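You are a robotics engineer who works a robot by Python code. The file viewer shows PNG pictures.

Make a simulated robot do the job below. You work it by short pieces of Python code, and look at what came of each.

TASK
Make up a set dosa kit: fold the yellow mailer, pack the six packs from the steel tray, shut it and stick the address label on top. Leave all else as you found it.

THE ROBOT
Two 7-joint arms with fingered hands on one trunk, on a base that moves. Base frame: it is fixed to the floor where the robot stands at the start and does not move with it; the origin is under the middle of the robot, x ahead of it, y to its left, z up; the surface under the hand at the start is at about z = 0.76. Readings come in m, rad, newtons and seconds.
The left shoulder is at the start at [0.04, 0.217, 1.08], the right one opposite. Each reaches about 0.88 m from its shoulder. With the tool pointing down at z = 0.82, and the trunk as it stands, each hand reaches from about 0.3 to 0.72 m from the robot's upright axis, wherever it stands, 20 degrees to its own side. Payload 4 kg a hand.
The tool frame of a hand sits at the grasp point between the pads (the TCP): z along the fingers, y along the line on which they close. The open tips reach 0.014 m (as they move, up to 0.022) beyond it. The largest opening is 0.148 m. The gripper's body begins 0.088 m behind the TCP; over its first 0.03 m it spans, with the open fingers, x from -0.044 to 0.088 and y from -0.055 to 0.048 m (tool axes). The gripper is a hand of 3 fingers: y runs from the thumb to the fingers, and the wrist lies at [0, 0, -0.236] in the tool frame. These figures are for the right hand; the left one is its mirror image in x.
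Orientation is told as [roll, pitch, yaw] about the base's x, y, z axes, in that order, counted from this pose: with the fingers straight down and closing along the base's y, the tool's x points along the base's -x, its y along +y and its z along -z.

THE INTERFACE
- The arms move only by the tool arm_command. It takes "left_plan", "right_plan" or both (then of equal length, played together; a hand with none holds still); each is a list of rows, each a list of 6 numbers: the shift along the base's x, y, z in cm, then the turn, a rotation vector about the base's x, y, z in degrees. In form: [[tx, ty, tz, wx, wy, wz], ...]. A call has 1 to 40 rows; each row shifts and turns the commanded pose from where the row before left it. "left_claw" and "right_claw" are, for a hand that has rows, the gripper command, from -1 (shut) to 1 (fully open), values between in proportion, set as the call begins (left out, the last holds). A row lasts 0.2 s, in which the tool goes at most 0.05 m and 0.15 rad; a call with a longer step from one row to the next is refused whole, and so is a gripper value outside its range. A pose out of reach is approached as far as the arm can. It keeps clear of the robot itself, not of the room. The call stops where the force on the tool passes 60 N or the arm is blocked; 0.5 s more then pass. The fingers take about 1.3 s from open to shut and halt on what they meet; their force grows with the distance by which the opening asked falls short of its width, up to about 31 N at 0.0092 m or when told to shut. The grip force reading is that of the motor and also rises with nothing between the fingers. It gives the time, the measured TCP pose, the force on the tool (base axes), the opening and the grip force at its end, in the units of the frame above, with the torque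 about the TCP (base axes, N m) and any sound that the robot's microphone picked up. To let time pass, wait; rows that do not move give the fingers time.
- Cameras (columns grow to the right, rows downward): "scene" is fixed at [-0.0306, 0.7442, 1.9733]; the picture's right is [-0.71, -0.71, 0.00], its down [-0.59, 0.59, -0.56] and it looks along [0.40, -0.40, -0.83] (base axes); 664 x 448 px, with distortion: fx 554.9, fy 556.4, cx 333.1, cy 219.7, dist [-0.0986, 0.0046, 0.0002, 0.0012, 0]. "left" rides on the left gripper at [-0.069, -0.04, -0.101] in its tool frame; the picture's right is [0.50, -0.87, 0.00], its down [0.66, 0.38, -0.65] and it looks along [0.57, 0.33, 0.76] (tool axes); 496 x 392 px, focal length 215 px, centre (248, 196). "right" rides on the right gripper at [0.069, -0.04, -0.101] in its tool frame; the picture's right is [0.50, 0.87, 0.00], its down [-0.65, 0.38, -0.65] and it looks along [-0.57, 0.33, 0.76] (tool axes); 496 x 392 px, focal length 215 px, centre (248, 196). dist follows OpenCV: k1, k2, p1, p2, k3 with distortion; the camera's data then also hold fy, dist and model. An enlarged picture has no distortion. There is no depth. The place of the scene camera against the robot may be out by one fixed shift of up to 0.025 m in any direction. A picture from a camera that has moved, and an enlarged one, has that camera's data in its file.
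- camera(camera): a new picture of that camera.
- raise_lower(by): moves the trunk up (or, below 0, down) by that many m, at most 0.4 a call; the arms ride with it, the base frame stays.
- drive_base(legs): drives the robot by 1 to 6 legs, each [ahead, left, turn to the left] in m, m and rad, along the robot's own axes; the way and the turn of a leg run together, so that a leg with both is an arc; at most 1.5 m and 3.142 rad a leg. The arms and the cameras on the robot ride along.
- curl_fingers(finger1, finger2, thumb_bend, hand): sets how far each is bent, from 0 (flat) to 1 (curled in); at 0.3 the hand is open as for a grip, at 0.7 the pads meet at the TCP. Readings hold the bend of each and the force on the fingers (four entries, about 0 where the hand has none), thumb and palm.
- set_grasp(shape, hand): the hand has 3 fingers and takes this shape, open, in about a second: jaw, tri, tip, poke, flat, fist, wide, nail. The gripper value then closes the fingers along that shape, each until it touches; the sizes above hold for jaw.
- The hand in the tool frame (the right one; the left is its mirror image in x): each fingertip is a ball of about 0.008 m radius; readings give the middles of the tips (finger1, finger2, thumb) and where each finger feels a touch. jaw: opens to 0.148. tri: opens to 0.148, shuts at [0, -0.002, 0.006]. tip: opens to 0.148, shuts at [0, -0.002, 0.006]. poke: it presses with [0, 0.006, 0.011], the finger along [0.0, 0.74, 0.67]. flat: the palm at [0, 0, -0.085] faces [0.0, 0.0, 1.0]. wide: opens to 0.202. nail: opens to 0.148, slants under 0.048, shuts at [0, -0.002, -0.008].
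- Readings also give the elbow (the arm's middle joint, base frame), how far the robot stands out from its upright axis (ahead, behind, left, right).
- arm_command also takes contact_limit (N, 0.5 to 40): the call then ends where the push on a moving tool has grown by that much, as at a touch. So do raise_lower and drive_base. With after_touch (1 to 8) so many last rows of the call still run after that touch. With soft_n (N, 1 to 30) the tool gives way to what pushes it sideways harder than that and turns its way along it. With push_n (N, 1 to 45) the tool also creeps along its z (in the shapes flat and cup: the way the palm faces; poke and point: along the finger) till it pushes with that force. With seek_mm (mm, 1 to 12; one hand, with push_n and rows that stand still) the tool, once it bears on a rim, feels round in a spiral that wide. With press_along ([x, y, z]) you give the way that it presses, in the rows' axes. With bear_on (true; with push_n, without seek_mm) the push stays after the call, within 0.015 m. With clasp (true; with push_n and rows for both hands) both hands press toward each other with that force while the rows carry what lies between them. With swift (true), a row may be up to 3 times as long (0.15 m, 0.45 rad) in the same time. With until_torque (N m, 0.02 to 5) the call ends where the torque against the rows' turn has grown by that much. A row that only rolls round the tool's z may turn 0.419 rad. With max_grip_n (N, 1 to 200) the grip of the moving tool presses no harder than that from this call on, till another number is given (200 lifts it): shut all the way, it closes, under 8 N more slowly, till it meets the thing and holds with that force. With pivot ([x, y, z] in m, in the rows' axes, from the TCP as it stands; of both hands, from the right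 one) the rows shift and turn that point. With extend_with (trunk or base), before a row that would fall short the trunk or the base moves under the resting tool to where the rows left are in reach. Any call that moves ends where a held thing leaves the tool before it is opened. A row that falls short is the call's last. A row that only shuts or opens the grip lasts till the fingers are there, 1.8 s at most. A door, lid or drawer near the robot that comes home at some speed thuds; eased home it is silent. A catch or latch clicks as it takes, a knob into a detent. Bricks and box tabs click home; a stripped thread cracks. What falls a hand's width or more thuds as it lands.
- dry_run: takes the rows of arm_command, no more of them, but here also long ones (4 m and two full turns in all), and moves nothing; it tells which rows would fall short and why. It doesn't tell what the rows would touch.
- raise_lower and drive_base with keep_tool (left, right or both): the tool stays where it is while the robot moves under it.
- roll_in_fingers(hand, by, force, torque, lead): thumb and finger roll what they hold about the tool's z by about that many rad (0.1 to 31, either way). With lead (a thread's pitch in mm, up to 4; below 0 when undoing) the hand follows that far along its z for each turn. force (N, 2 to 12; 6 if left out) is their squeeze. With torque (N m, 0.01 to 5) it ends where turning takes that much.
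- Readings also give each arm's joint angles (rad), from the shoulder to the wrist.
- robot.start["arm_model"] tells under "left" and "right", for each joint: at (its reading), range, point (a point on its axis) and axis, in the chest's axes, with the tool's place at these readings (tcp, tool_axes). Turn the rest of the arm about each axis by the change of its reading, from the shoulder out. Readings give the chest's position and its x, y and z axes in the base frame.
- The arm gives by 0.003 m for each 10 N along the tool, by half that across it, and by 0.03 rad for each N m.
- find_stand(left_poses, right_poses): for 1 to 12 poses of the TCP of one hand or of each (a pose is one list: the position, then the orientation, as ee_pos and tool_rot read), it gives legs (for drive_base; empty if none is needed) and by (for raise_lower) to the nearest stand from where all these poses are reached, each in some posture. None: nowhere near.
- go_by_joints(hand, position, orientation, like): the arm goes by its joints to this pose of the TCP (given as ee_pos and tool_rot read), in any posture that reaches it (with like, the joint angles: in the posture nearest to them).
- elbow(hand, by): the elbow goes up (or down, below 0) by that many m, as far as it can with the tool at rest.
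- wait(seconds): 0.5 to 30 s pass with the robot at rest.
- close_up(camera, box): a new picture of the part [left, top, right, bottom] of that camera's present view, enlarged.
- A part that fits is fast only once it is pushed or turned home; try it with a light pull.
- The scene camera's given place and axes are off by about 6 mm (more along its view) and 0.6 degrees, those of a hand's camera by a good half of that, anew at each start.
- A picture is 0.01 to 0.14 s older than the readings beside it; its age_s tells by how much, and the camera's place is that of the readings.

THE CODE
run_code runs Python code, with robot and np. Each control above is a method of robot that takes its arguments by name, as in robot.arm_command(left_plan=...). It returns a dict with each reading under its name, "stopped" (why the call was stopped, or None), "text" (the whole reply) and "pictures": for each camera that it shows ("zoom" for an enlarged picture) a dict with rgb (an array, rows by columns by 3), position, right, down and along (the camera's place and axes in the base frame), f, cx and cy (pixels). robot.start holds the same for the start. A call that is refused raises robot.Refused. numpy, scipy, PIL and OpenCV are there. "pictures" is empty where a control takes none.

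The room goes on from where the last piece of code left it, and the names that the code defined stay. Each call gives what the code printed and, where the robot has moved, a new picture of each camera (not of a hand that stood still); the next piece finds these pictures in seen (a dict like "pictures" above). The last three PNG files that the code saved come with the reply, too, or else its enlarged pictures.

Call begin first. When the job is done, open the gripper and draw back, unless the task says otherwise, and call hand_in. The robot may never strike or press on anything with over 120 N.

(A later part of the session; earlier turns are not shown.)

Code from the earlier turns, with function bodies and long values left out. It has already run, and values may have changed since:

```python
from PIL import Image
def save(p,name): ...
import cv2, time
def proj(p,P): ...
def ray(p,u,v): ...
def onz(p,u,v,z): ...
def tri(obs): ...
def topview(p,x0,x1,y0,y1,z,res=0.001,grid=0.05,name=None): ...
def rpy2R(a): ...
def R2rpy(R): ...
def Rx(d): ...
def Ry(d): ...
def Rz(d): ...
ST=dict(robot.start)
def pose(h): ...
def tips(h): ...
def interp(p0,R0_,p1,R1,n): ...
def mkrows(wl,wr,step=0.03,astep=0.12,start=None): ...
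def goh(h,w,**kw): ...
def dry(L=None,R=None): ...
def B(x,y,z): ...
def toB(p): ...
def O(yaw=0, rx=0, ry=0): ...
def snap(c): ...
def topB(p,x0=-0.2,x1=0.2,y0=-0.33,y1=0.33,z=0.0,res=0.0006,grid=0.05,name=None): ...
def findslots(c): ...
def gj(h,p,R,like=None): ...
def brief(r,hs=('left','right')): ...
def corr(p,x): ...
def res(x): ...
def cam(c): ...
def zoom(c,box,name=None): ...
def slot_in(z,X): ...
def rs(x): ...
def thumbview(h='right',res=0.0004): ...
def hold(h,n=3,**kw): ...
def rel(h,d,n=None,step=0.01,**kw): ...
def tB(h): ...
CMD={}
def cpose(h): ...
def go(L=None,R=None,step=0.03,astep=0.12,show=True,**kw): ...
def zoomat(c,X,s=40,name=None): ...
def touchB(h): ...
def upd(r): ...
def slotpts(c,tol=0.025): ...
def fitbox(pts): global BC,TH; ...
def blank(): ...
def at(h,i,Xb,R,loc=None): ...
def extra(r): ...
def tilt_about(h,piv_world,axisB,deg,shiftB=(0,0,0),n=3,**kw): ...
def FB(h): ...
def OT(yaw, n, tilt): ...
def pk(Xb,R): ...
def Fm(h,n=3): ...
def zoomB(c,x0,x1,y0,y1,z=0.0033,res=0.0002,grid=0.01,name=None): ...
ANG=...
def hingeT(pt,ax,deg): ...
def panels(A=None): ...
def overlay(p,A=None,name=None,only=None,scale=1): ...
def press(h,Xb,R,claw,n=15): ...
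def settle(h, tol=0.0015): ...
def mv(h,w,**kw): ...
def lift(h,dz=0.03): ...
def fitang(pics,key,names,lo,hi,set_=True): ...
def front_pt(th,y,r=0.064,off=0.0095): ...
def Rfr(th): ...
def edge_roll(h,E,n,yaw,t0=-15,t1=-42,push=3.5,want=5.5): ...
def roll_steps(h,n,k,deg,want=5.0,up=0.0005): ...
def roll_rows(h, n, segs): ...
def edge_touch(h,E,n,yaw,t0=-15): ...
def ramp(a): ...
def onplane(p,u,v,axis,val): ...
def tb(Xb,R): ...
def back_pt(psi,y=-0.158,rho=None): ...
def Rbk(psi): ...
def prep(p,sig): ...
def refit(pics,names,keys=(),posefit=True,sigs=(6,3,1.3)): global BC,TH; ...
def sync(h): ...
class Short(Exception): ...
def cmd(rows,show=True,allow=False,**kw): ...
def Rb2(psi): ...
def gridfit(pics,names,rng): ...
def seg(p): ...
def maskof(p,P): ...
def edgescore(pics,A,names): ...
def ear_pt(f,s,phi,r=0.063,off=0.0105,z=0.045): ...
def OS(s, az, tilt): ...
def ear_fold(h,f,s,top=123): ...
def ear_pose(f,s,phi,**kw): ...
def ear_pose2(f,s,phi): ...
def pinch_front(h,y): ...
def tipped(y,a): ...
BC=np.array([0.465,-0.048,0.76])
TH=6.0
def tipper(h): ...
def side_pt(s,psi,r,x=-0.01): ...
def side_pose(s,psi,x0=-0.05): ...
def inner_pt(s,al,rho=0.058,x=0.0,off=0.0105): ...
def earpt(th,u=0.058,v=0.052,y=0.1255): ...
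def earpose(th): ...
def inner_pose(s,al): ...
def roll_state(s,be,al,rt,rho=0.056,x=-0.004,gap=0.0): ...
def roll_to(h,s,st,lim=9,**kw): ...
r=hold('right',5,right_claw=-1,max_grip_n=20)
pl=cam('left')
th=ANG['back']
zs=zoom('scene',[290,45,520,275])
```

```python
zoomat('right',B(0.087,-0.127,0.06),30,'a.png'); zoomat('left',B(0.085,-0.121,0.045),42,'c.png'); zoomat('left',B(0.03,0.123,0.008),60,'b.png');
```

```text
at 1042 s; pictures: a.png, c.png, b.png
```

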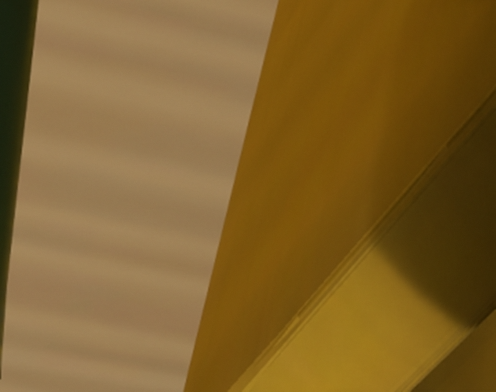

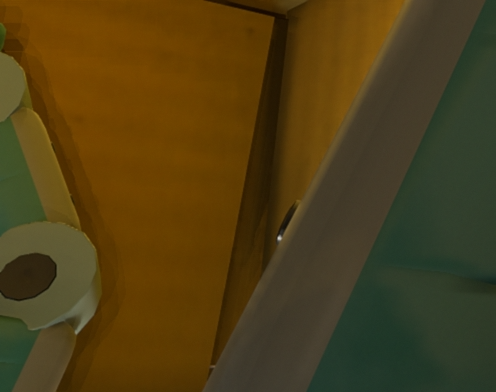

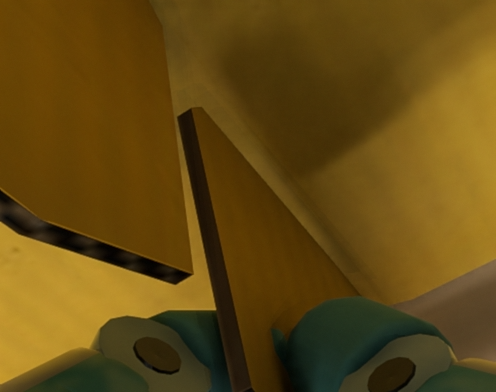

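```python
roll_to('right',-1,(90,155,0.031),rho=0.053); hold('right',3,show=False)
print(np.round(Fm('left'),1),tB('left'),tB('right'))
zs=zoom('scene',[290,45,520,275]); fitang([zs],'back',['lid','tuck','wingL','wingR'],75,95)
zoomat('right',B(0.087,-0.127,0.078),40,'a.png'); zoomat('left',B(0.05,-0.121,0.03),60,'c.png');
```

```text
(90, 155, 0.031) [0.7 0.3 0.1] [0.1, 0.5, 0.0, 0.1, 0.1, 0.1] 0.0511 
[-1.   0.8  2. ] [[0.0183 0.1187 0.0542]
 [0.0284 0.1185 0.0585]
 [0.0232 0.1319 0.0545]] [[-0.0316 -0.0881  0.0342]
 [ 0.0269 -0.0876  0.0341]
 [-0.0022 -0.1379  0.0306]]
back [(np.float64(87.5), 5870), (np.float64(88.5), 5853)]
at 1046 s; pictures: scene, right, a.png, c.png
```

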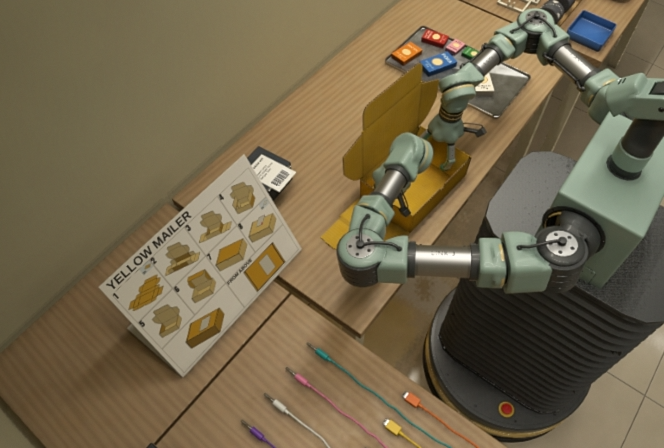

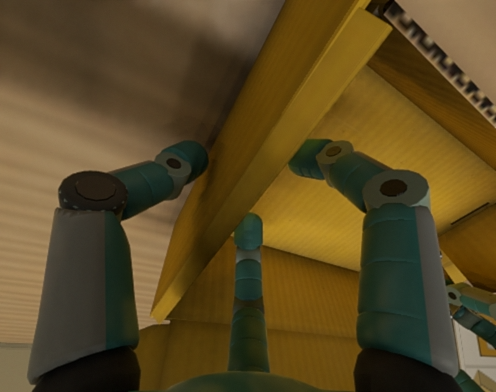

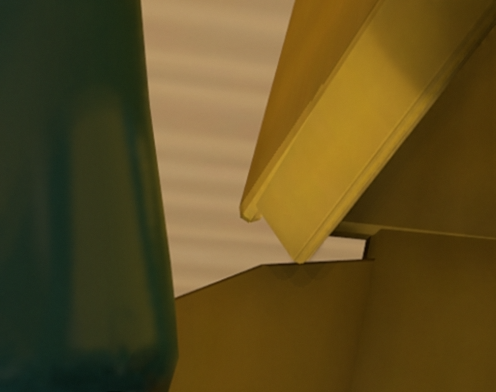

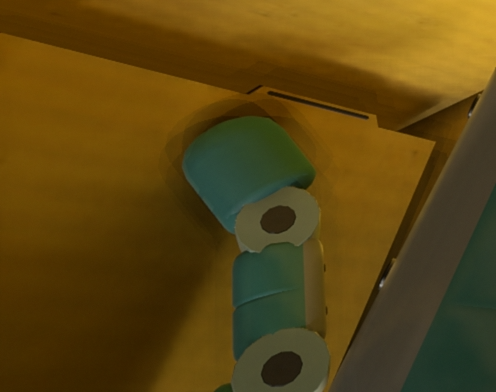

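```python
for st in[(90,163,0.032),(90,170,0.031)]: roll_to('right',-1,st,rho=0.05,max_grip_n=None) if False else roll_to('right',-1,st,rho=0.05)
r=goh('right',(B(-0.002,-0.1195,0.034),O(0)),step=0.002,right_claw=-0.8,max_grip_n=9); r=hold('right',4)
zoomat('left',B(0.045,-0.121,0.004),25,'a.png')
r=rel('right',[0,0,-0.012],step=0.002); print(tB('right'))
zoomat('left',B(0.045,-0.121,0.004),25,'c.png');
```

```text
(90, 163, 0.032) [-0.1 -0.7 -0.2] [0.6, 0.5, 0.0, 0.1, 1.6, 0.0] 0.0405 
(90, 170, 0.031) [0.8 0.5 0.2] [0.6, 0.9, 0.0, 0.0, 1.4, 0.0] 0.0331 
t=1049.4 stop=None
 r B=[ 0.0005 -0.1194  0.0337] rpy=[ 0.3  0.2 -0.2] F=[-2.1  1.2  6.7] T=[-0.07, -0.01, -0.01] w=0.0209 gf=8.8 ff=[3.3, 3.7, 0.1, 0.0, 6.2, 0.1]
t=1050.3 stop=None
 r B=[ 0.0006 -0.1194  0.0338] rpy=[0.1 0.1 0. ] F=[-1.9  0.8  6.5] T=[-0.05, -0.03, 0.01] w=0.0200 gf=9.0 ff=[3.7, 4.5, 0.0, 0.0, 6.9, 0.0]
t=1052.0 stop=None
 r B=[ 0.0007 -0.119   0.0269] rpy=[ 0.1 -0.3 -0.1] F=[-0.1 -1.5 13.4] T=[-0.13, -0.04, 0.0] w=0.0207 gf=8.9 ff=[5.5, 6.0, 0.1, 0.1, 10.9, 0.0]
[[-0.0069 -0.1135  0.0254]
 [ 0.0079 -0.1133  0.0254]
 [ 0.0009 -0.1342  0.0224]]
at 1052 s; pictures: scene, right, a.png, c.png
```

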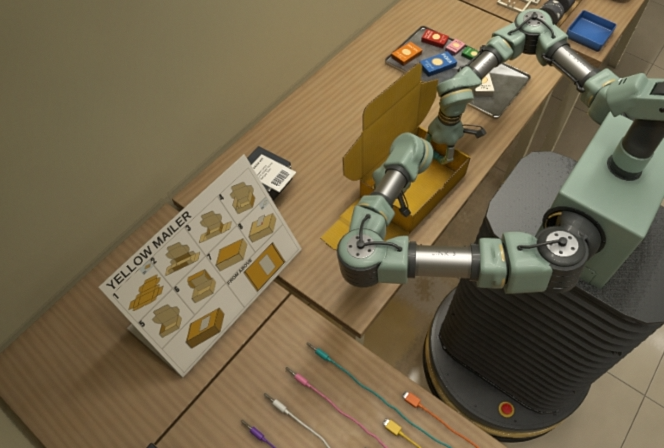

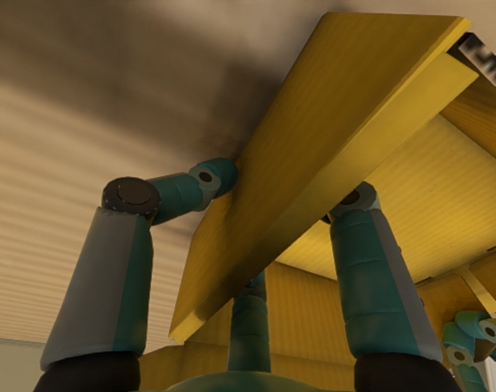

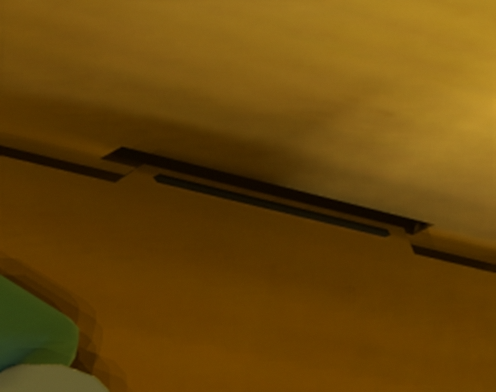

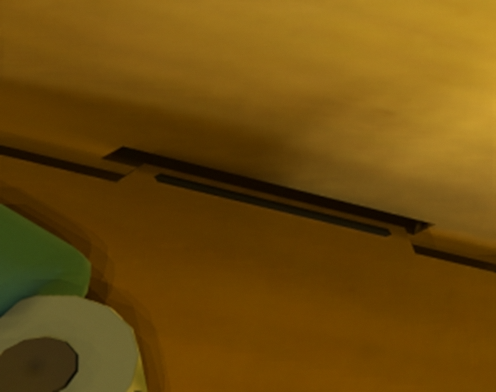

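```python
zl=zoomat('left',B(0.045,-0.121,0.004),25)
print('slot',onplane(zl,120,148,2,0.003),onplane(zl,434,225,2,0.003),onplane(zl,104,158,2,0.003))
for y in(-0.119,-0.122): print('edge',onplane(zl,118,181,1,y),onplane(zl,412,252,1,y),'tab',onplane(zl,140,165,1,y))
z2=zoomat('scene',B(-0.08,-0.124,0.078),9,'a.png'); z3=zoomat('right',B(-0.083,-0.124,0.078),45,'b.png'); z4=zoomat('left',B(-0.06,-0.121,0.045),55,'c.png')
```

```text
slot [ 0.0289 -0.1176  0.003 ] [ 0.0635 -0.1165  0.003 ] [ 0.0291 -0.1211  0.003 ]
edge [ 0.0303 -0.119   0.0063] [ 0.0631 -0.119   0.006 ] tab [ 0.0319 -0.119   0.0037]
edge [ 0.0315 -0.122   0.0049] [ 0.0645 -0.122   0.0046] tab [ 0.033  -0.122   0.0023]
at 1052 s; pictures: a.png, b.png, c.png
```

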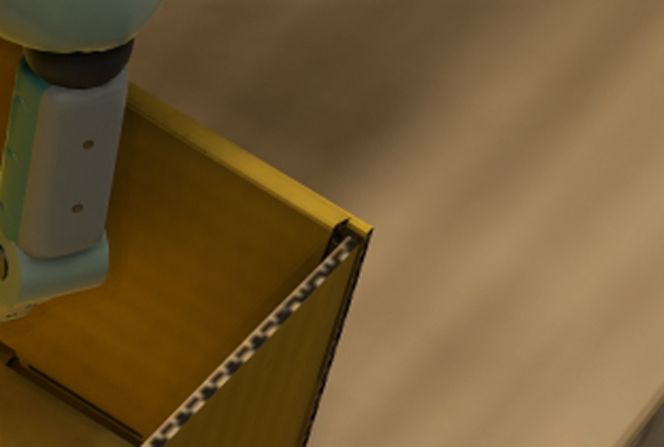

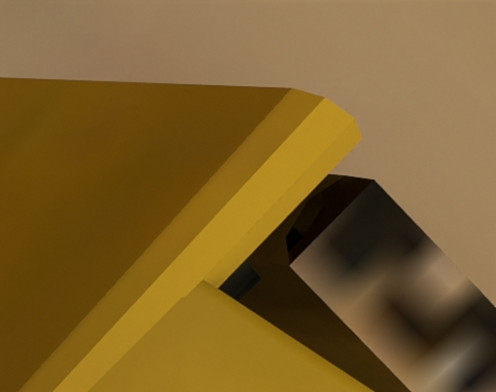

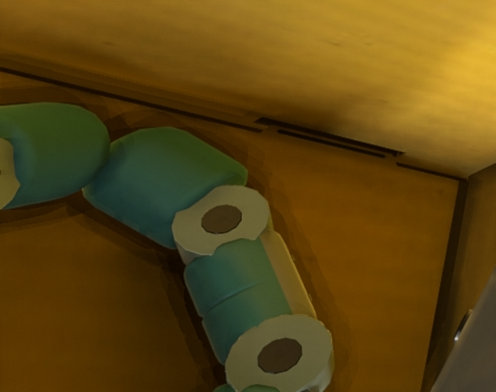

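```python
rel('right',[0,0,0.003],step=0.002,show=False)
ims=[]
for g in (4,2,1):
    r=hold('right',8,right_claw=-1,max_grip_n=g); ims.append(zoomat('left',B(0.045,-0.121,0.004),25)['rgb'][110:290])
Image.fromarray(np.vstack(ims)).save('a.png'); print(tB('right'))
```

```text
t=1054.4 stop=None
 r B=[-0.     -0.1209  0.0263] rpy=[ 0.2  0.  -0. ] F=[-0.2  0.3  3.8] T=[0.03, 0.02, 0.0] w=0.0201 gf=4.3 ff=[1.3, 2.2, 0.0, 0.1, 3.5, 0.0]
t=1056.1 stop=None
 r B=[-0.0014 -0.1198  0.0242] rpy=[0.2 0.1 0. ] F=[-0.2 -0.3  1.5] T=[-0.03, -0.02, 0.03] w=0.0190 gf=2.0 ff=[0.4, 1.1, 0.0, 0.0, 1.1, 0.0]
t=1057.8 stop=None
 r B=[-0.0015 -0.1197  0.0241] rpy=[0.2 0.1 0. ] F=[ 1.  -0.1  0.3] T=[-0.02, 0.02, 0.02] w=0.0150 gf=0.9 ff=[0.3, 1.1, 0.0, 0.0, 1.1, 0.1]
[[-0.0131 -0.1123  0.0199]
 [ 0.0102 -0.1114  0.0187]
 [-0.0019 -0.1358  0.0187]]
at 1058 s; pictures: scene, right, a.png
```

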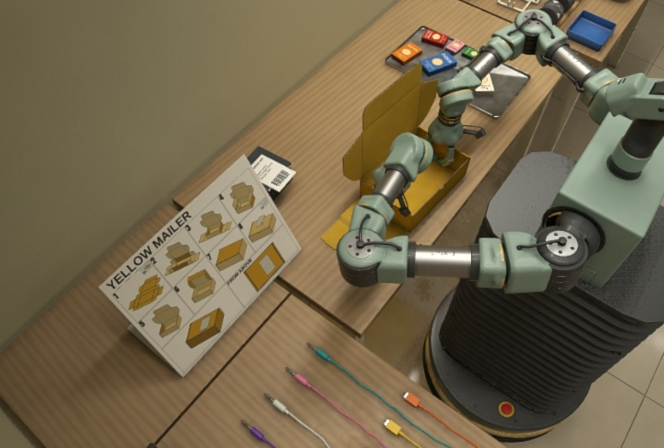

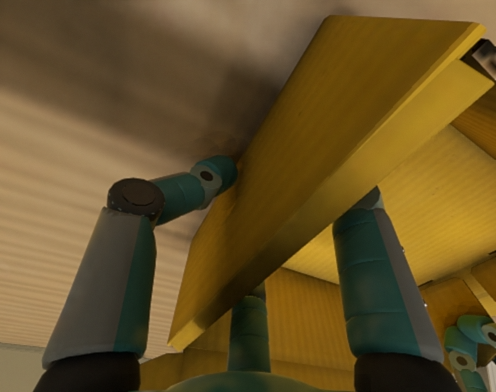

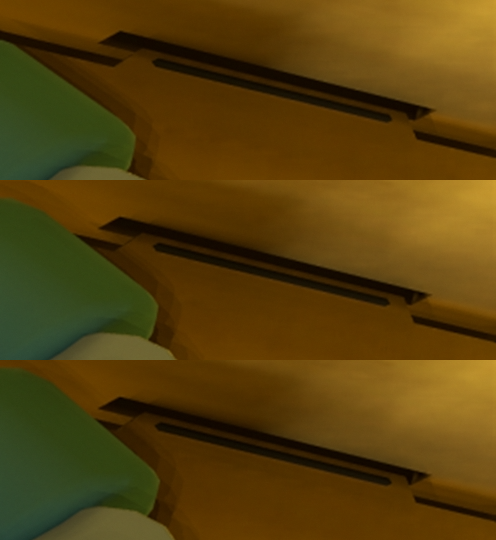

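```python
CMD.pop('right',None)
r=goh('right',(B(-0.002,-0.1175,0.026),O(0)),step=0.002,right_claw=-0.6,max_grip_n=10); r=hold('right',4); print(tB('right'))
zoomat('left',B(0.045,-0.121,0.004),35,'a.png');
```

```text
t=1058.9 stop=None
 r B=[-0.0004 -0.1179  0.0273] rpy=[ 0.1  0.1 -0.1] F=[-0.9  0.5  0. ] T=[0.01, 0.0, 0.01] w=0.0297 gf=0.1 ff=[0.1, 0.6, 0.0, 0.0, 0.1, 0.0]
t=1060.0 stop=None
 r B=[ 0.0001 -0.1178  0.0274] rpy=[0.3 0.1 0. ] F=[-0.1  1.4  0.7] T=[0.03, -0.02, 0.0] w=0.0282 gf=0.1 ff=[0.0, 0.9, 0.1, 0.0, 0.1, 0.0]
[[-0.0202 -0.1058  0.0219]
 [ 0.0211 -0.1055  0.0204]
 [ 0.0005 -0.141   0.0215]]
at 1060 s; pictures: scene, right, a.png
```

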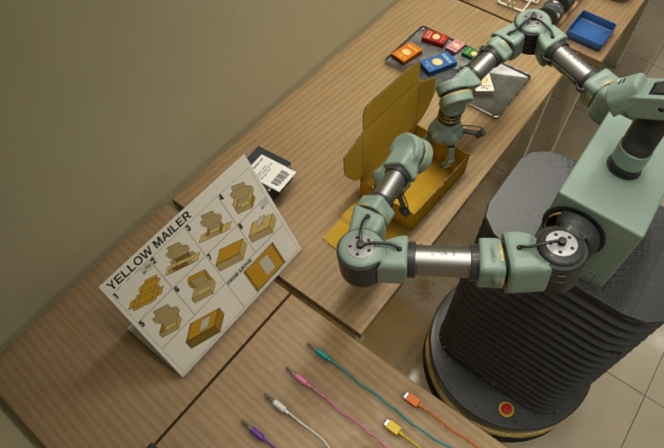

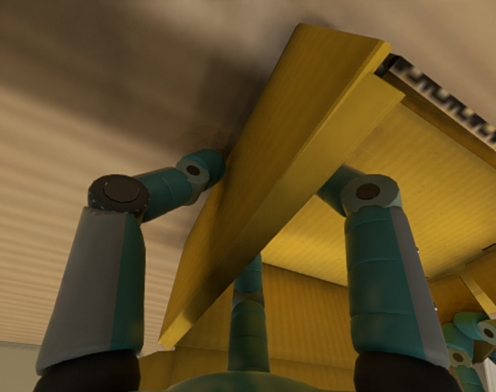

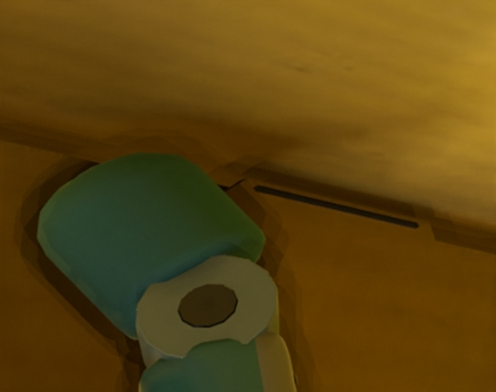

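```python
z3=zoom('right',[345,30,425,110],'b.png'); print(z3['rgb'].shape)
im=overlay(z3,dict(sideR=89,spR=75,inR=102,front=91,earFR=90),'a.png',only=['sideR','spR','inR','front','earFR'])
z2=zoomat('left',B(-0.06,-0.124,0.075),30,'c.png')
```

```text
(392, 496, 3)
at 1060 s; pictures: b.png, a.png, c.png
```

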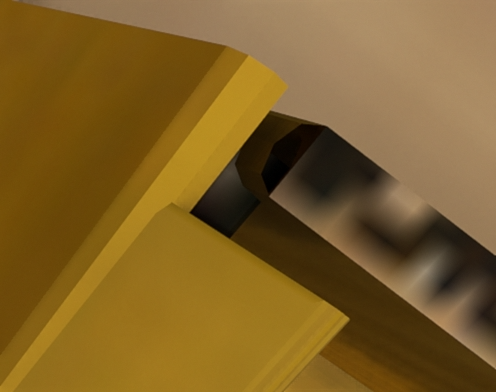

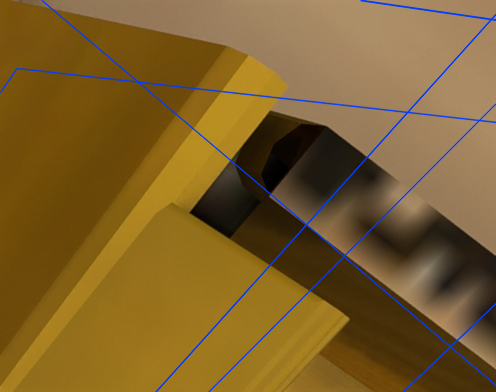

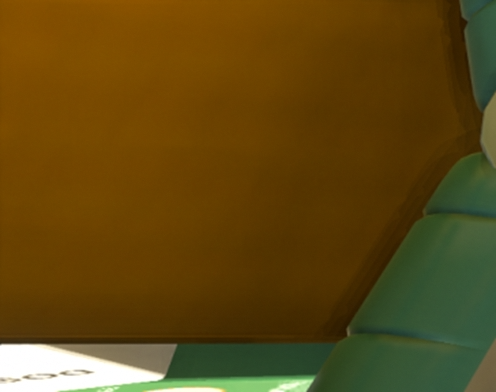

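```python
def slope(p,a,b,axis=0):
    n=np.cross(ray(p,*a)[1],ray(p,*b)[1])@Rz(TH); e=np.eye(3)[axis]; d=np.cross(n,e); d/=np.linalg.norm(d); return d*np.sign(d[np.argmax(np.abs(d))])
for nm,a,b in[('spine',(176,205),(348,319)),('outer edge',(0,2),(222,45)),('front top',(272,197),(494,368))]:
    d=slope(z3,a,b); print(nm,d,np.degrees(np.arctan2(d[2],d[1])))
print(toB(z3['position']))
for x in(-0.0815,-0.0795,-0.0835): print(onplane(z3,176,205,0,x),onplane(z3,348,319,0,x))
```

```text
spine [-0.      0.6181  0.7861] 51.825879063109234
outer edge [-0.     -0.0059  1.    ] 90.3381474011705
front top [-0.      0.9642  0.2653] 15.383378354961854
[-0.0684 -0.1571  0.1235]
[-0.0815 -0.077  -0.0284] [-0.0815 -0.0608 -0.0078]
[-0.0795 -0.0892 -0.0052] [-0.0795 -0.0755  0.0123]
[-0.0835 -0.0648 -0.0516] [-0.0835 -0.0461 -0.0279]
at 1060 s; pictures: none, as the robot has not moved
```

```python
goh('right',(B(0.014,-0.1180,0.032),O(0)),step=0.003,show=False)
goh('right',(B(0.014,-0.1200,0.032),O(0)),step=0.001,right_claw=-1,max_grip_n=3.5,show=False); hold('right',8); print(tB('right'))
hold('left',4,left_claw=-0.45,show=False); rel('left',[-0.012,0,0.075],show=False)
RL=O(180,0,-24)
mv('left',(B(-0.07,0.03,0.15),RL),left_claw=-1)
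dry(L=[(B(-0.07,-0.123,0.125),RL),(B(-0.07,-0.123,0.085),RL)])
zs=zoom('scene',[290,45,520,275]); pl=cam('left'); ANG.update(sideR=90,spR=72,inR=108,back=87)
refit([zs,pl],['front','back','wingL','wingR','lid','inL','tuck','inR','sideR'],keys=('back',),sigs=(3,1.3)); overlay(pl,None,'a.png',scale=1.6); print(tB('right'),tB('left'))
```

```text
t=1064.8 stop=None
 r B=[ 0.0157 -0.1195  0.0315] rpy=[ 0.2  0.2 -0. ] F=[ 0.9 -0.8  0.2] T=[-0.01, -0.02, 0.01] w=0.0126 gf=3.6 ff=[0.1, 0.0, 0.1, 0.0, 2.9, 0.1]
[[ 0.0098 -0.1166  0.0266]
 [ 0.0219 -0.1163  0.0256]
 [ 0.0161 -0.1391  0.0255]]
every row is in reach
left fingertips at the last pose, as now bent (base frame): [[0.401, -0.181, 0.84], [0.41, -0.181, 0.844], [0.405, -0.172, 0.842]]
refit shift mm [ 7.8 -3.8] dth 4.44 {'back': np.float64(88.1)}
[[-0.0067 -0.1128  0.0265]
 [ 0.0053 -0.1134  0.0255]
 [-0.0022 -0.1357  0.0254]] [[-0.0769  0.0371  0.1421]
 [-0.0682  0.0378  0.1463]
 [-0.0717  0.0466  0.1436]]
at 1072 s; pictures: scene, right, left, a.png
```

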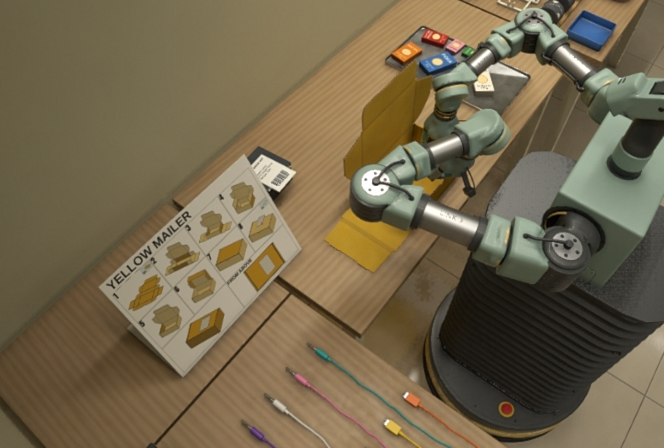

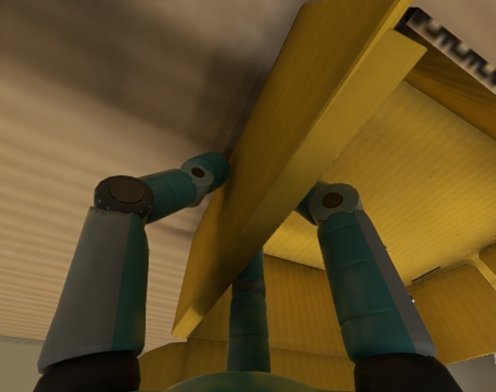

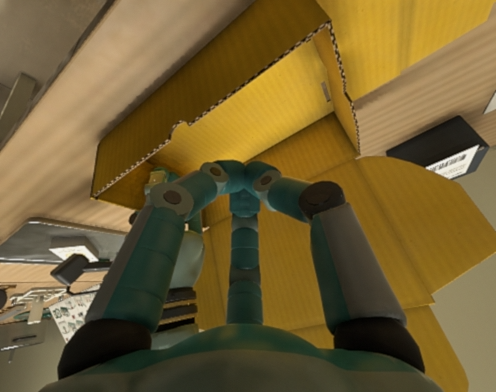

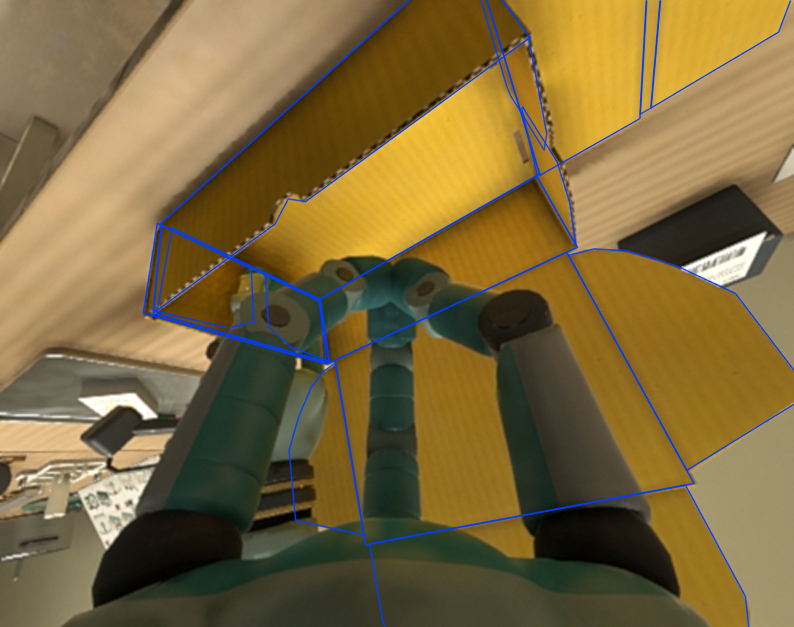

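```python
RL=O(180,0,-30)
def tipmid(Xb,R): return (B(*Xb)-R@np.array([0,-0.002,0.006]),R)
mv('left',[tipmid((-0.075,-0.04,0.125),RL)])
r=goh('left',[tipmid((-0.072,-0.1235,0.108),RL)],step=0.008,contact_limit=3)
if not r['stopped']:
    r=goh('left',[tipmid((-0.070,-0.1235,0.084),RL)],step=0.002,contact_limit=3); print(tB('left'),touchB('left'))
zoomat('left',B(-0.06,-0.124,0.075),70,'c.png');
```

```text
t=1077.7 stop=stopped in row 11 (left hand): the force on the tool changed by as much as was asked (hand on the other arm); the commanded pose now lies on the row's line, as far along as the tool got
 l B=[-0.0745 -0.1187  0.1172] rpy=[ -0.1  29.9 180. ] F=[-0.6  1.3  0.3] T=[-0.04, -0.01, -0.02] w=0.0000 gf=20.2 ff=[0.0, 0.0, 0.0, 0.1, 0.0, 0.0]
at 1078 s; pictures: scene, left, c.png
```

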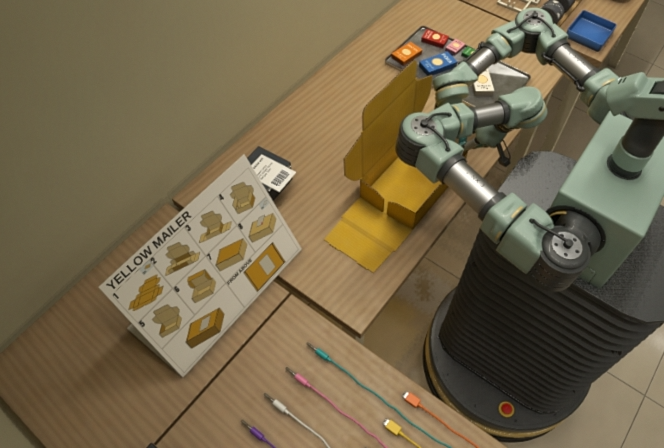

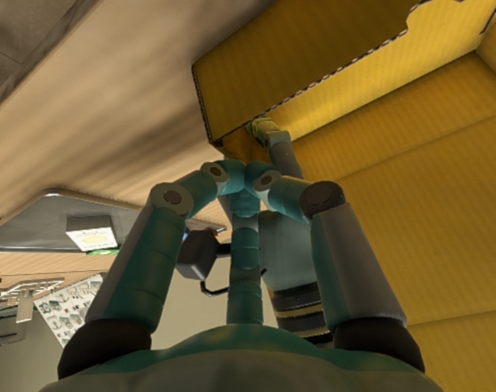

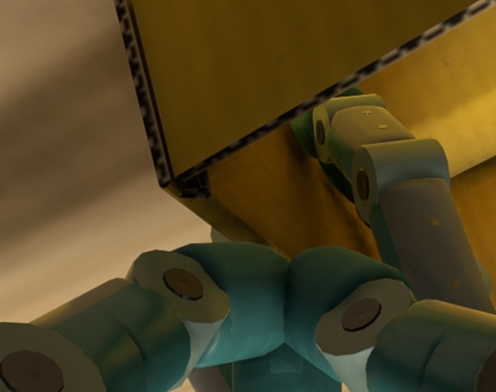

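```python
CMD.pop('left',None); rel('left',[-0.025,0.03,0.005],show=False)
mv('left',(B(-0.10,-0.07,0.11),O(150,0,-38)))
z4=zoomat('left',B(-0.084,-0.123,0.076),22,'c.png'); print(toB(z4['position']))
```

```text
[-0.1944  0.0027  0.1664]
at 1083 s; pictures: scene, left, c.png
```

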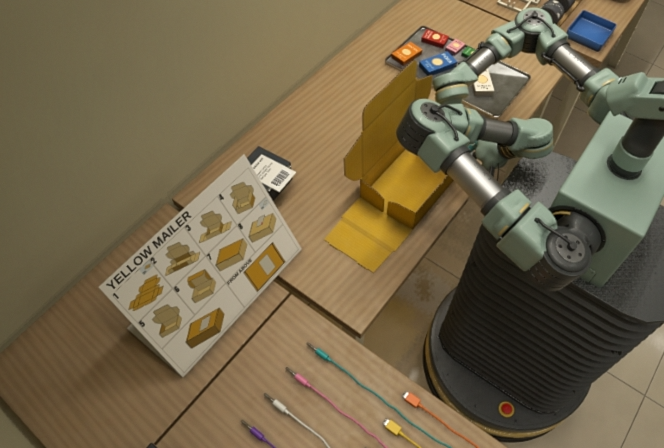

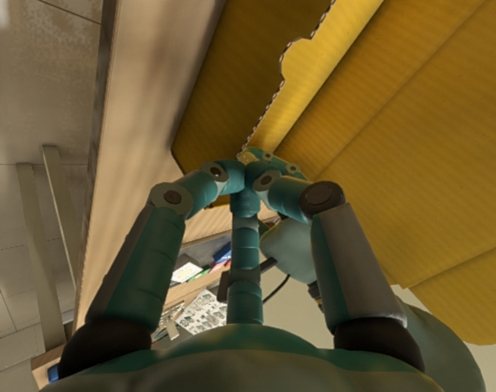

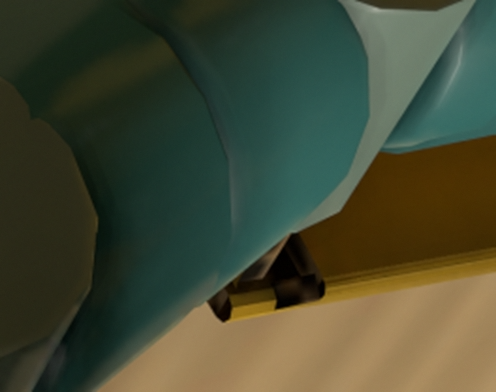

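```python
mv('left',(B(-0.125,-0.07,0.125),O(150,0,-38)))
hold('left',6,left_claw=0.1,show=False)
def planeview(c,O_,U,V,u0,u1,v0,v1,res=0.00008,grid=0.005,name=None):
    O_,U,V=[np.array(a,float) for a in(O_,U,V)]
    p=cam(c); H,W=p['rgb'].shape[:2]
    uv=np.array([proj(p,B(*(O_+U*u+V*v))) for u in(u0,u1) for v in(v0,v1)])
    zz=zoom(c,[max(0,uv[:,0].min()-2),max(0,uv[:,1].min()-2),min(W,uv[:,0].max()+2),min(H,uv[:,1].max()+2)])
    us=np.arange(u0,u1,res); vs=np.arange(v1,v0,-res); Vg,Ug=np.meshgrid(vs,us,indexing='ij')
    P=(O_+Ug[...,None]*U+Vg[...,None]*V)@Rz(TH).T+BC; m=proj(zz,P).astype(np.float32)
    im=cv2.remap(zz['rgb'],m[...,0],m[...,1],cv2.INTER_CUBIC); im=(255*(im/255.)**0.65).astype(np.uint8)
    for u in np.arange(np.ceil(u0/grid)*grid,u1,grid): c_=int((u-u0)/res); im[::6,min(c_,im.shape[1]-1)]=(0,120,255); cv2.putText(im,'%.0f'%(u*1000),(c_+2,10),0,0.35,(255,255,255),1)
    for v in np.arange(np.ceil(v0/grid)*grid,v1,grid): r_=int((v1-v)/res); im[min(r_,im.shape[0]-1),::6]=(0,120,255); cv2.putText(im,'%.0f'%(v*1000),(0,r_-2),0,0.35,(255,255,255),1)
    if name: Image.fromarray(im).save(name)
    return im
planeview('left',(-0.0815,0,0),(0,-1,0),(0,0,1),0.10,0.145,0.06,0.095,name='a.png');
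```

```text
at 1086 s; pictures: scene, left, a.png
```

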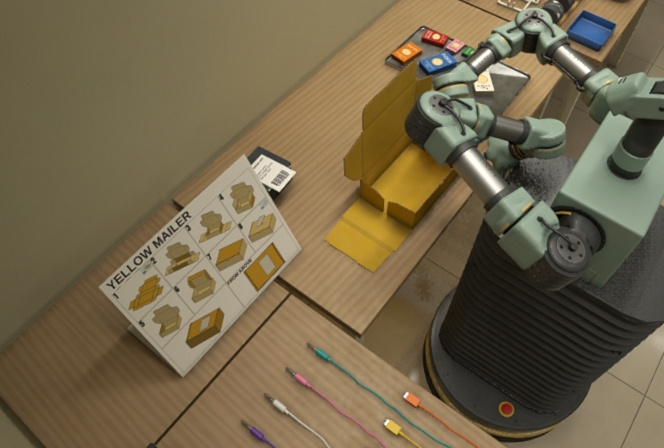

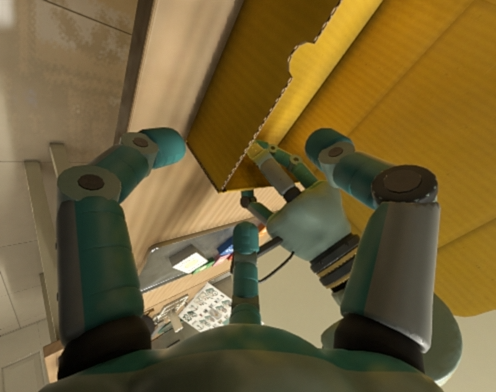

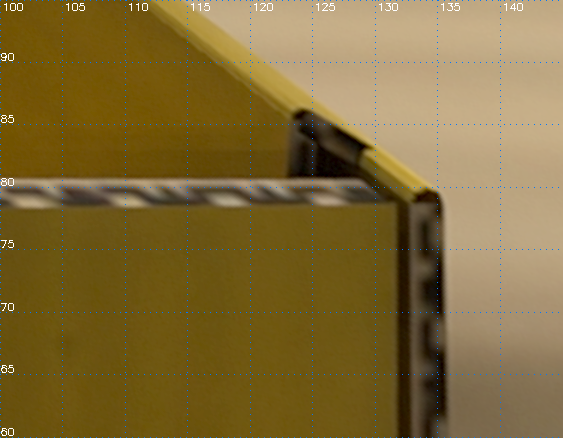

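```python
mv('left',[(B(-0.09,0.04,0.15),O(170,0,-25)),(B(0.02,0.11,0.13),O(180,0,-14))],left_claw=-0.45)
zs=zoom('scene',[290,45,520,275]); pl=cam('left'); ANG.update(spR=60,inR=120)
refit([zs,pl],['front','back','wingL','wingR','lid','inL','tuck','earBL','earFL'],keys=('back','earBL'),sigs=(3,1.3))
th=ANG['back']
mv('left',[(B(0.027,0.1255,0.11),O(180,0,-14)),earpose(th)],step=0.012)
hold('left',6,left_claw=-1,max_grip_n=20,show=False)
goh('left',[earpose(90)],step=0.003)
roll_to('right',-1,(84,150,0.034),rho=0.05); rel('right',[0,0,0.085],step=0.008,show=False)
mv('right',(B(-0.01,-0.125,0.125),O(0)),right_claw=-0.2)
zs=zoom('scene',[370,80,510,200]); pr=cam('right'); pl=cam('left')
gridfit([zs,pr],['sideR','spR','inR'],dict(sideR=range(70,93,3),spR=[58],inR=range(70,125,5)))
refit([zs,pr],['sideR','spR','inR','front','back','lid','wingR'],keys=('sideR','inR','back'),sigs=(2,1.3)); overlay(zs,None,'a.png',scale=1.2);
```

```text
refit shift mm [-0.9 -1. ] dth -0.22 {'back': np.float64(87.9), 'earBL': np.float64(89.5)}
t=1098.7 stop=None
 l B=[0.023  0.1251 0.0601] rpy=[ -0.1  17.3 179.9] F=[ 1.7 -0.4  2.8] T=[-0.03, 0.0, 0.04] w=0.0016 gf=19.9 ff=[19.2, 18.5, 0.0, 0.1, 21.1, 0.0]
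(84, 150, 0.034) [0.8 0.6 1.5] [0.0, 0.6, 0.0, 0.0, 0.0, 0.0] 0.0632 
[(-5869, (85, 58, 80)), (-5950, (85, 58, 75)), (-6017, (85, 58, 70))]
refit shift mm [-0.4 -0.7] dth 0.22 {'sideR': np.float64(84.6), 'inR': np.float64(80.1), 'back': np.float64(89.1)}
at 1106 s; pictures: scene, right, left, a.png
```

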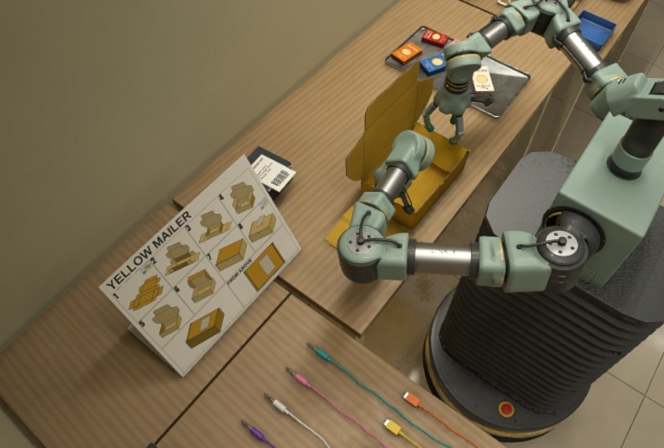

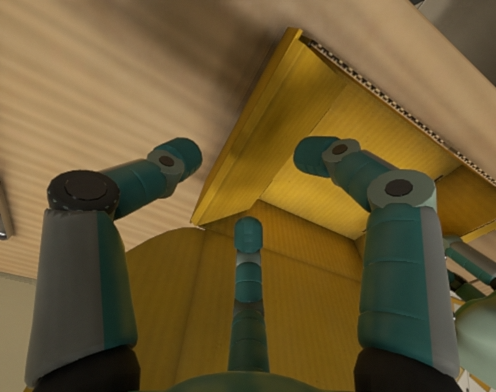

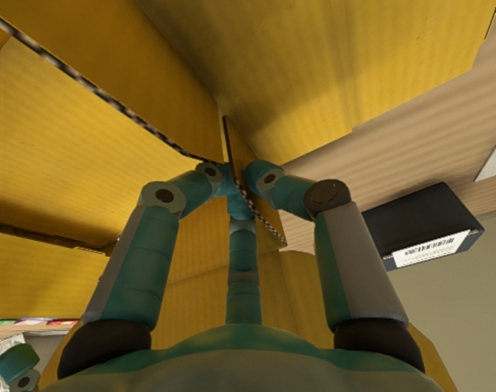

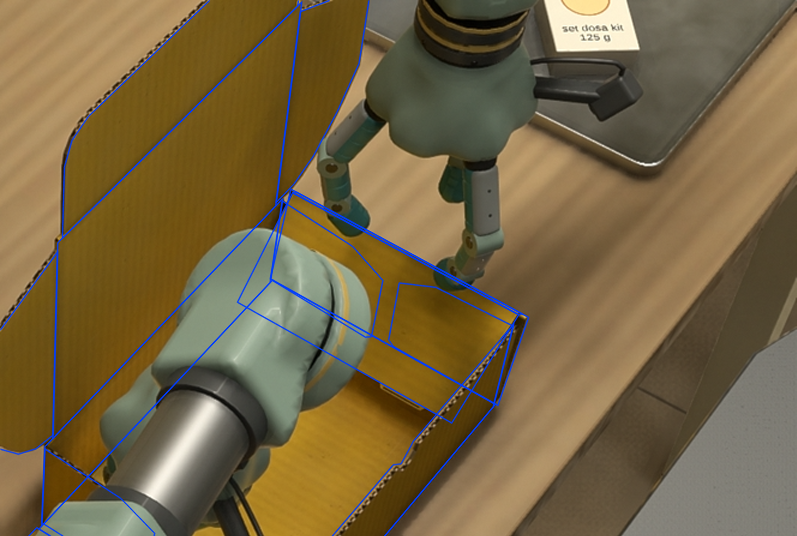

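```python
p=zoom('scene',[290,45,520,275],'z1.png')
pr=cam('right'); save(pr,'r.png')
pl=cam('left'); save(pl,'l.png')
```

```text
at 1106 s; pictures: z1.png, r.png, l.png
```

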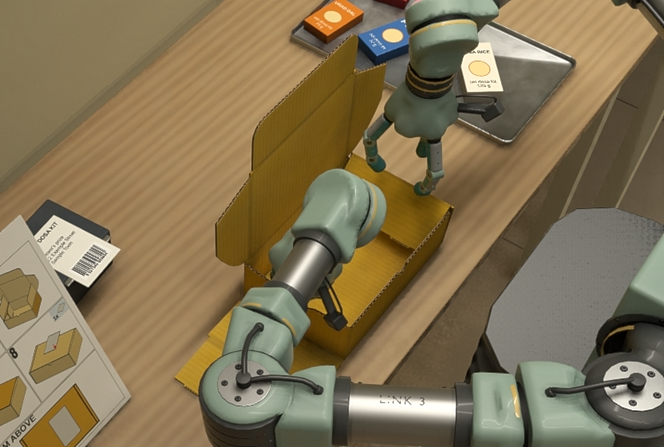

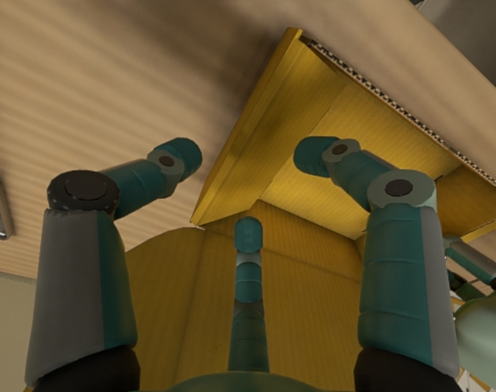

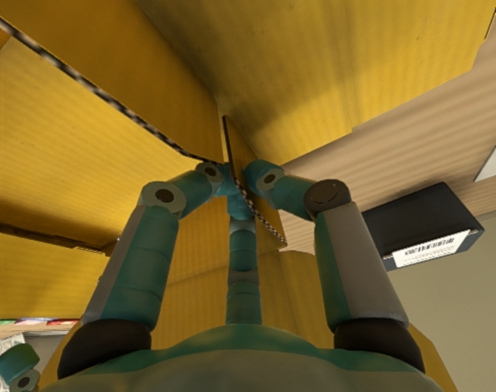

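```python
h='right'
mv(h,(B(0.0,-0.1265,0.112),O(0)),right_claw=-1,max_grip_n=25)
hold(h,5,show=False)
print(tB(h),FB(h))
rel(h,[0,0,-0.018],step=0.0015,contact_limit=3,show=False)
print(tB(h),Fm(h),touchB(h),ST['right_finger forces'])
p=zoomat('right',B(-0.04,-0.125,0.08),110,'z2.png')
```

```text
[[-0.0055 -0.122   0.107 ]
 [ 0.0051 -0.1221  0.1072]
 [-0.0002 -0.1307  0.1078]] [-0.5081 -0.0424  0.2   ]
[[-0.0068 -0.1221  0.0926]
 [ 0.0055 -0.1217  0.0924]
 [-0.0003 -0.1317  0.0938]] [ 1.7883 -0.2049  3.1   ] [None, None, None] [0.1, 0.1, 0.1, 0.0, 0.0, 0.1]
at 1115 s; pictures: scene, right, z2.png
```

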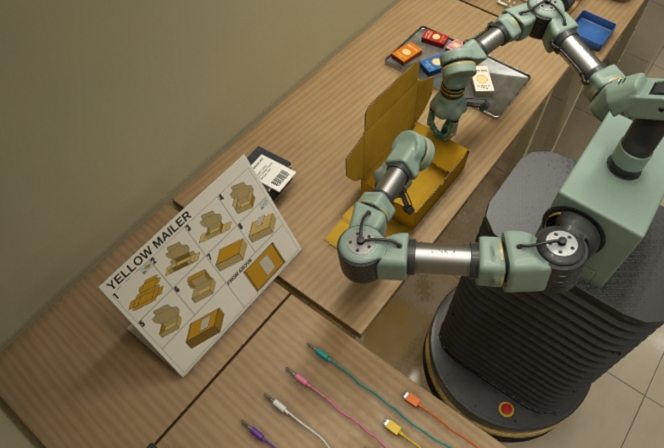

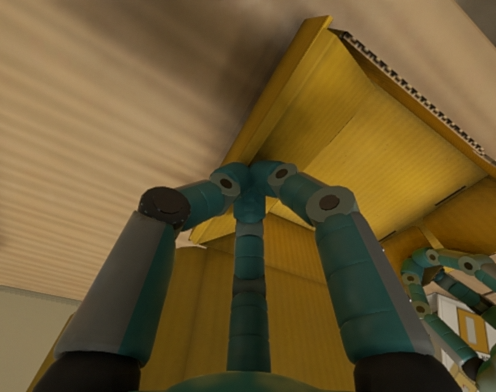

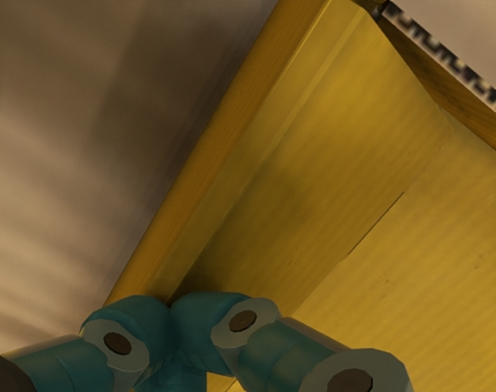

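```python
hold(h,4,push_n=8,show=False); print(tB(h).tolist(),FB(h))
rel(h,[0,0.004,0],n=6,push_n=10,show=False); print(tB(h).tolist(),FB(h))
hold(h,5,push_n=20,bear_on=True,show=False); print(tB(h).tolist(),FB(h),ST['right_finger forces'])
p=zoomat('right',B(-0.04,-0.125,0.08),110,'z2.png')
```

```text
[[-0.0068, -0.1213, 0.0916], [0.0051, -0.1209, 0.092], [-0.0012, -0.1316, 0.0931]] [ 0.4595 -1.2605  7.3   ]
[[-0.0069, -0.1172, 0.0927], [0.005, -0.1168, 0.0931], [-0.0013, -0.1274, 0.0942]] [-0.6789 -1.5327  9.7   ]
[[-0.0077, -0.1166, 0.0904], [0.0045, -0.1163, 0.0903], [-0.002, -0.1254, 0.0912]] [-1.6662  0.3922 19.3   ] [0.0, 0.0, 0.1, 0.0, 26.3, 0.0]
at 1121 s; pictures: scene, right, z2.png
```

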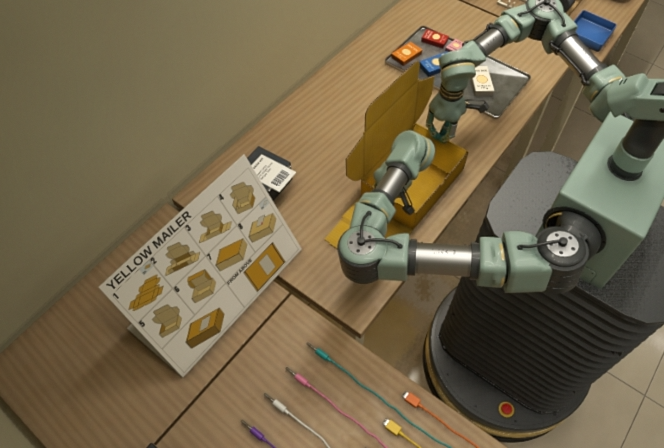

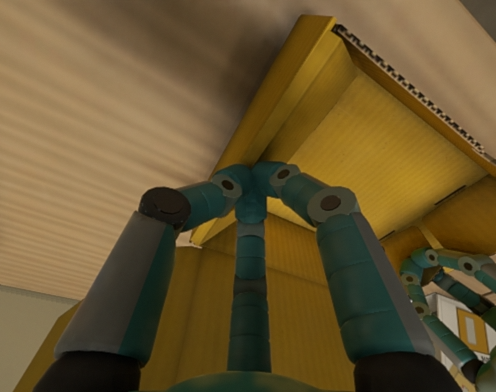

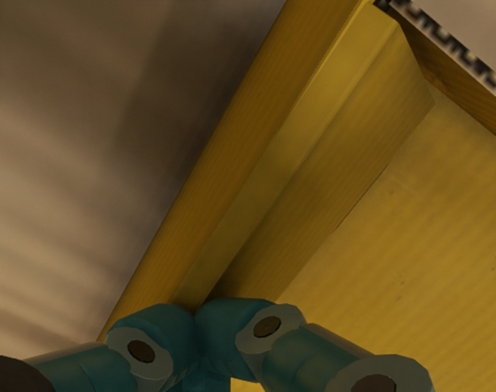

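```python
hold(h,6,push_n=30,bear_on=True,show=False); print(tB(h).tolist(),FB(h),ST['right_finger forces'])
p=zoomat('right',B(-0.06,-0.12,0.07),70,'z2.png')
pl=cam('left'); save(pl,'l.png')
```

```text
[[-0.0071, -0.117, 0.0873], [0.0051, -0.1167, 0.0873], [-0.0013, -0.125, 0.0906]] [-2.1671 -3.9792 25.5   ] [0.1, 0.0, 0.0, 0.1, 38.8, 0.0]
at 1123 s; pictures: scene, z2.png, l.png
```

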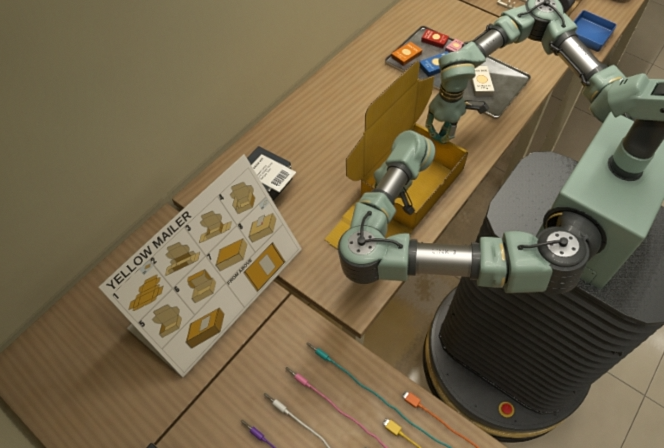

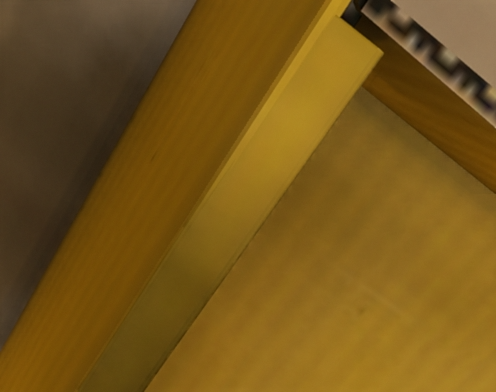

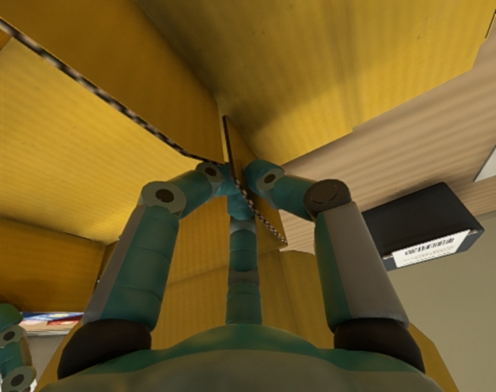

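```python
print(ST['text'][-600:])
p=zoom('scene',[400,110,490,200],'z1.png')
p2=zoom('left',[0,220,160,346],'z2.png')
pr=cam('right'); save(pr,'r.png')
```

```text
.0, 0.1, 38.8, 0.0]
right_fingertips: [[0.0058, 0.0054, 0.0069], [-0.0064, 0.0057, 0.007], [0.0, -0.0026, 0.0037]]
right_touch: [-, -, [0.0004, -0.0011, 0.0101]]
right_joint angles: [1.735, 0.532, -1.737, 1.913, -2.009, 1.74, 2.409]
right_elbow: [0.4323, -0.4509, 1.124]
right joints allow a turn about the tool's z of: [1.047, -5.411]
trunk travel left (down, up): [-0.245, 0.261]
robot x, y, heading: [0.0233, -0.1245, 0.131]
stands out: [0.522, 0.276, 0.471, 0.442]
chest position: [0.0228, -0.1256, 1.0738]
chest axes: [[0.9917, 0.1282, -0.0021], [-0.1282, 0.9917, -0.0003], [0.002, 0.0006, 1.0]]
at 1123 s; pictures: z1.png, z2.png, r.png
```

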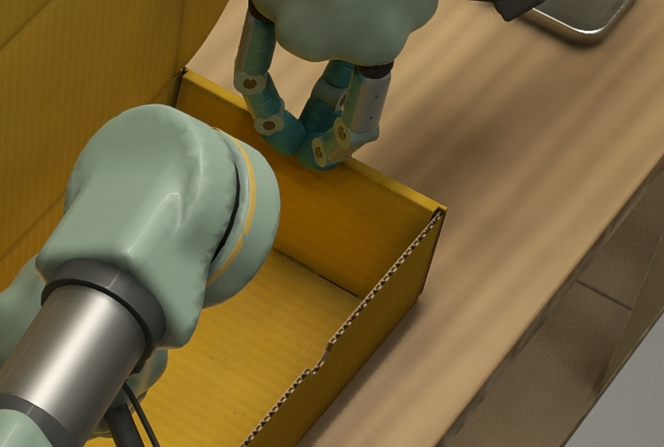

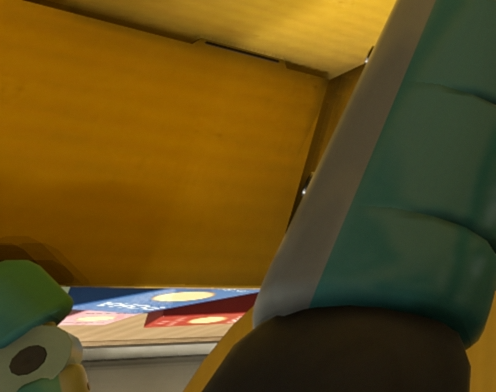

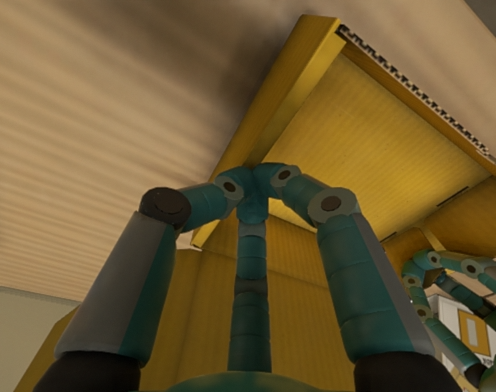

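```python
p2=zoomat('left',B(0.0444,-0.119,0.003),30,'z2.png')
p=zoomat('scene',B(-0.0444,-0.119,0.003),20,'z1.png')
r=upd(robot.wait(seconds=30)); print(extra(r),FB('right'),tB('right').tolist())
p2=zoomat('left',B(0.0444,-0.119,0.003),30,'z3.png')
```

```text
[-0.4305  3.2703 13.    ] [[-0.0044, -0.1139, 0.0663], [0.0046, -0.1137, 0.0662], [-0.0004, -0.1198, 0.0704]]
at 1153 s; pictures: scene, right, z2.png, z1.png, z3.png
```

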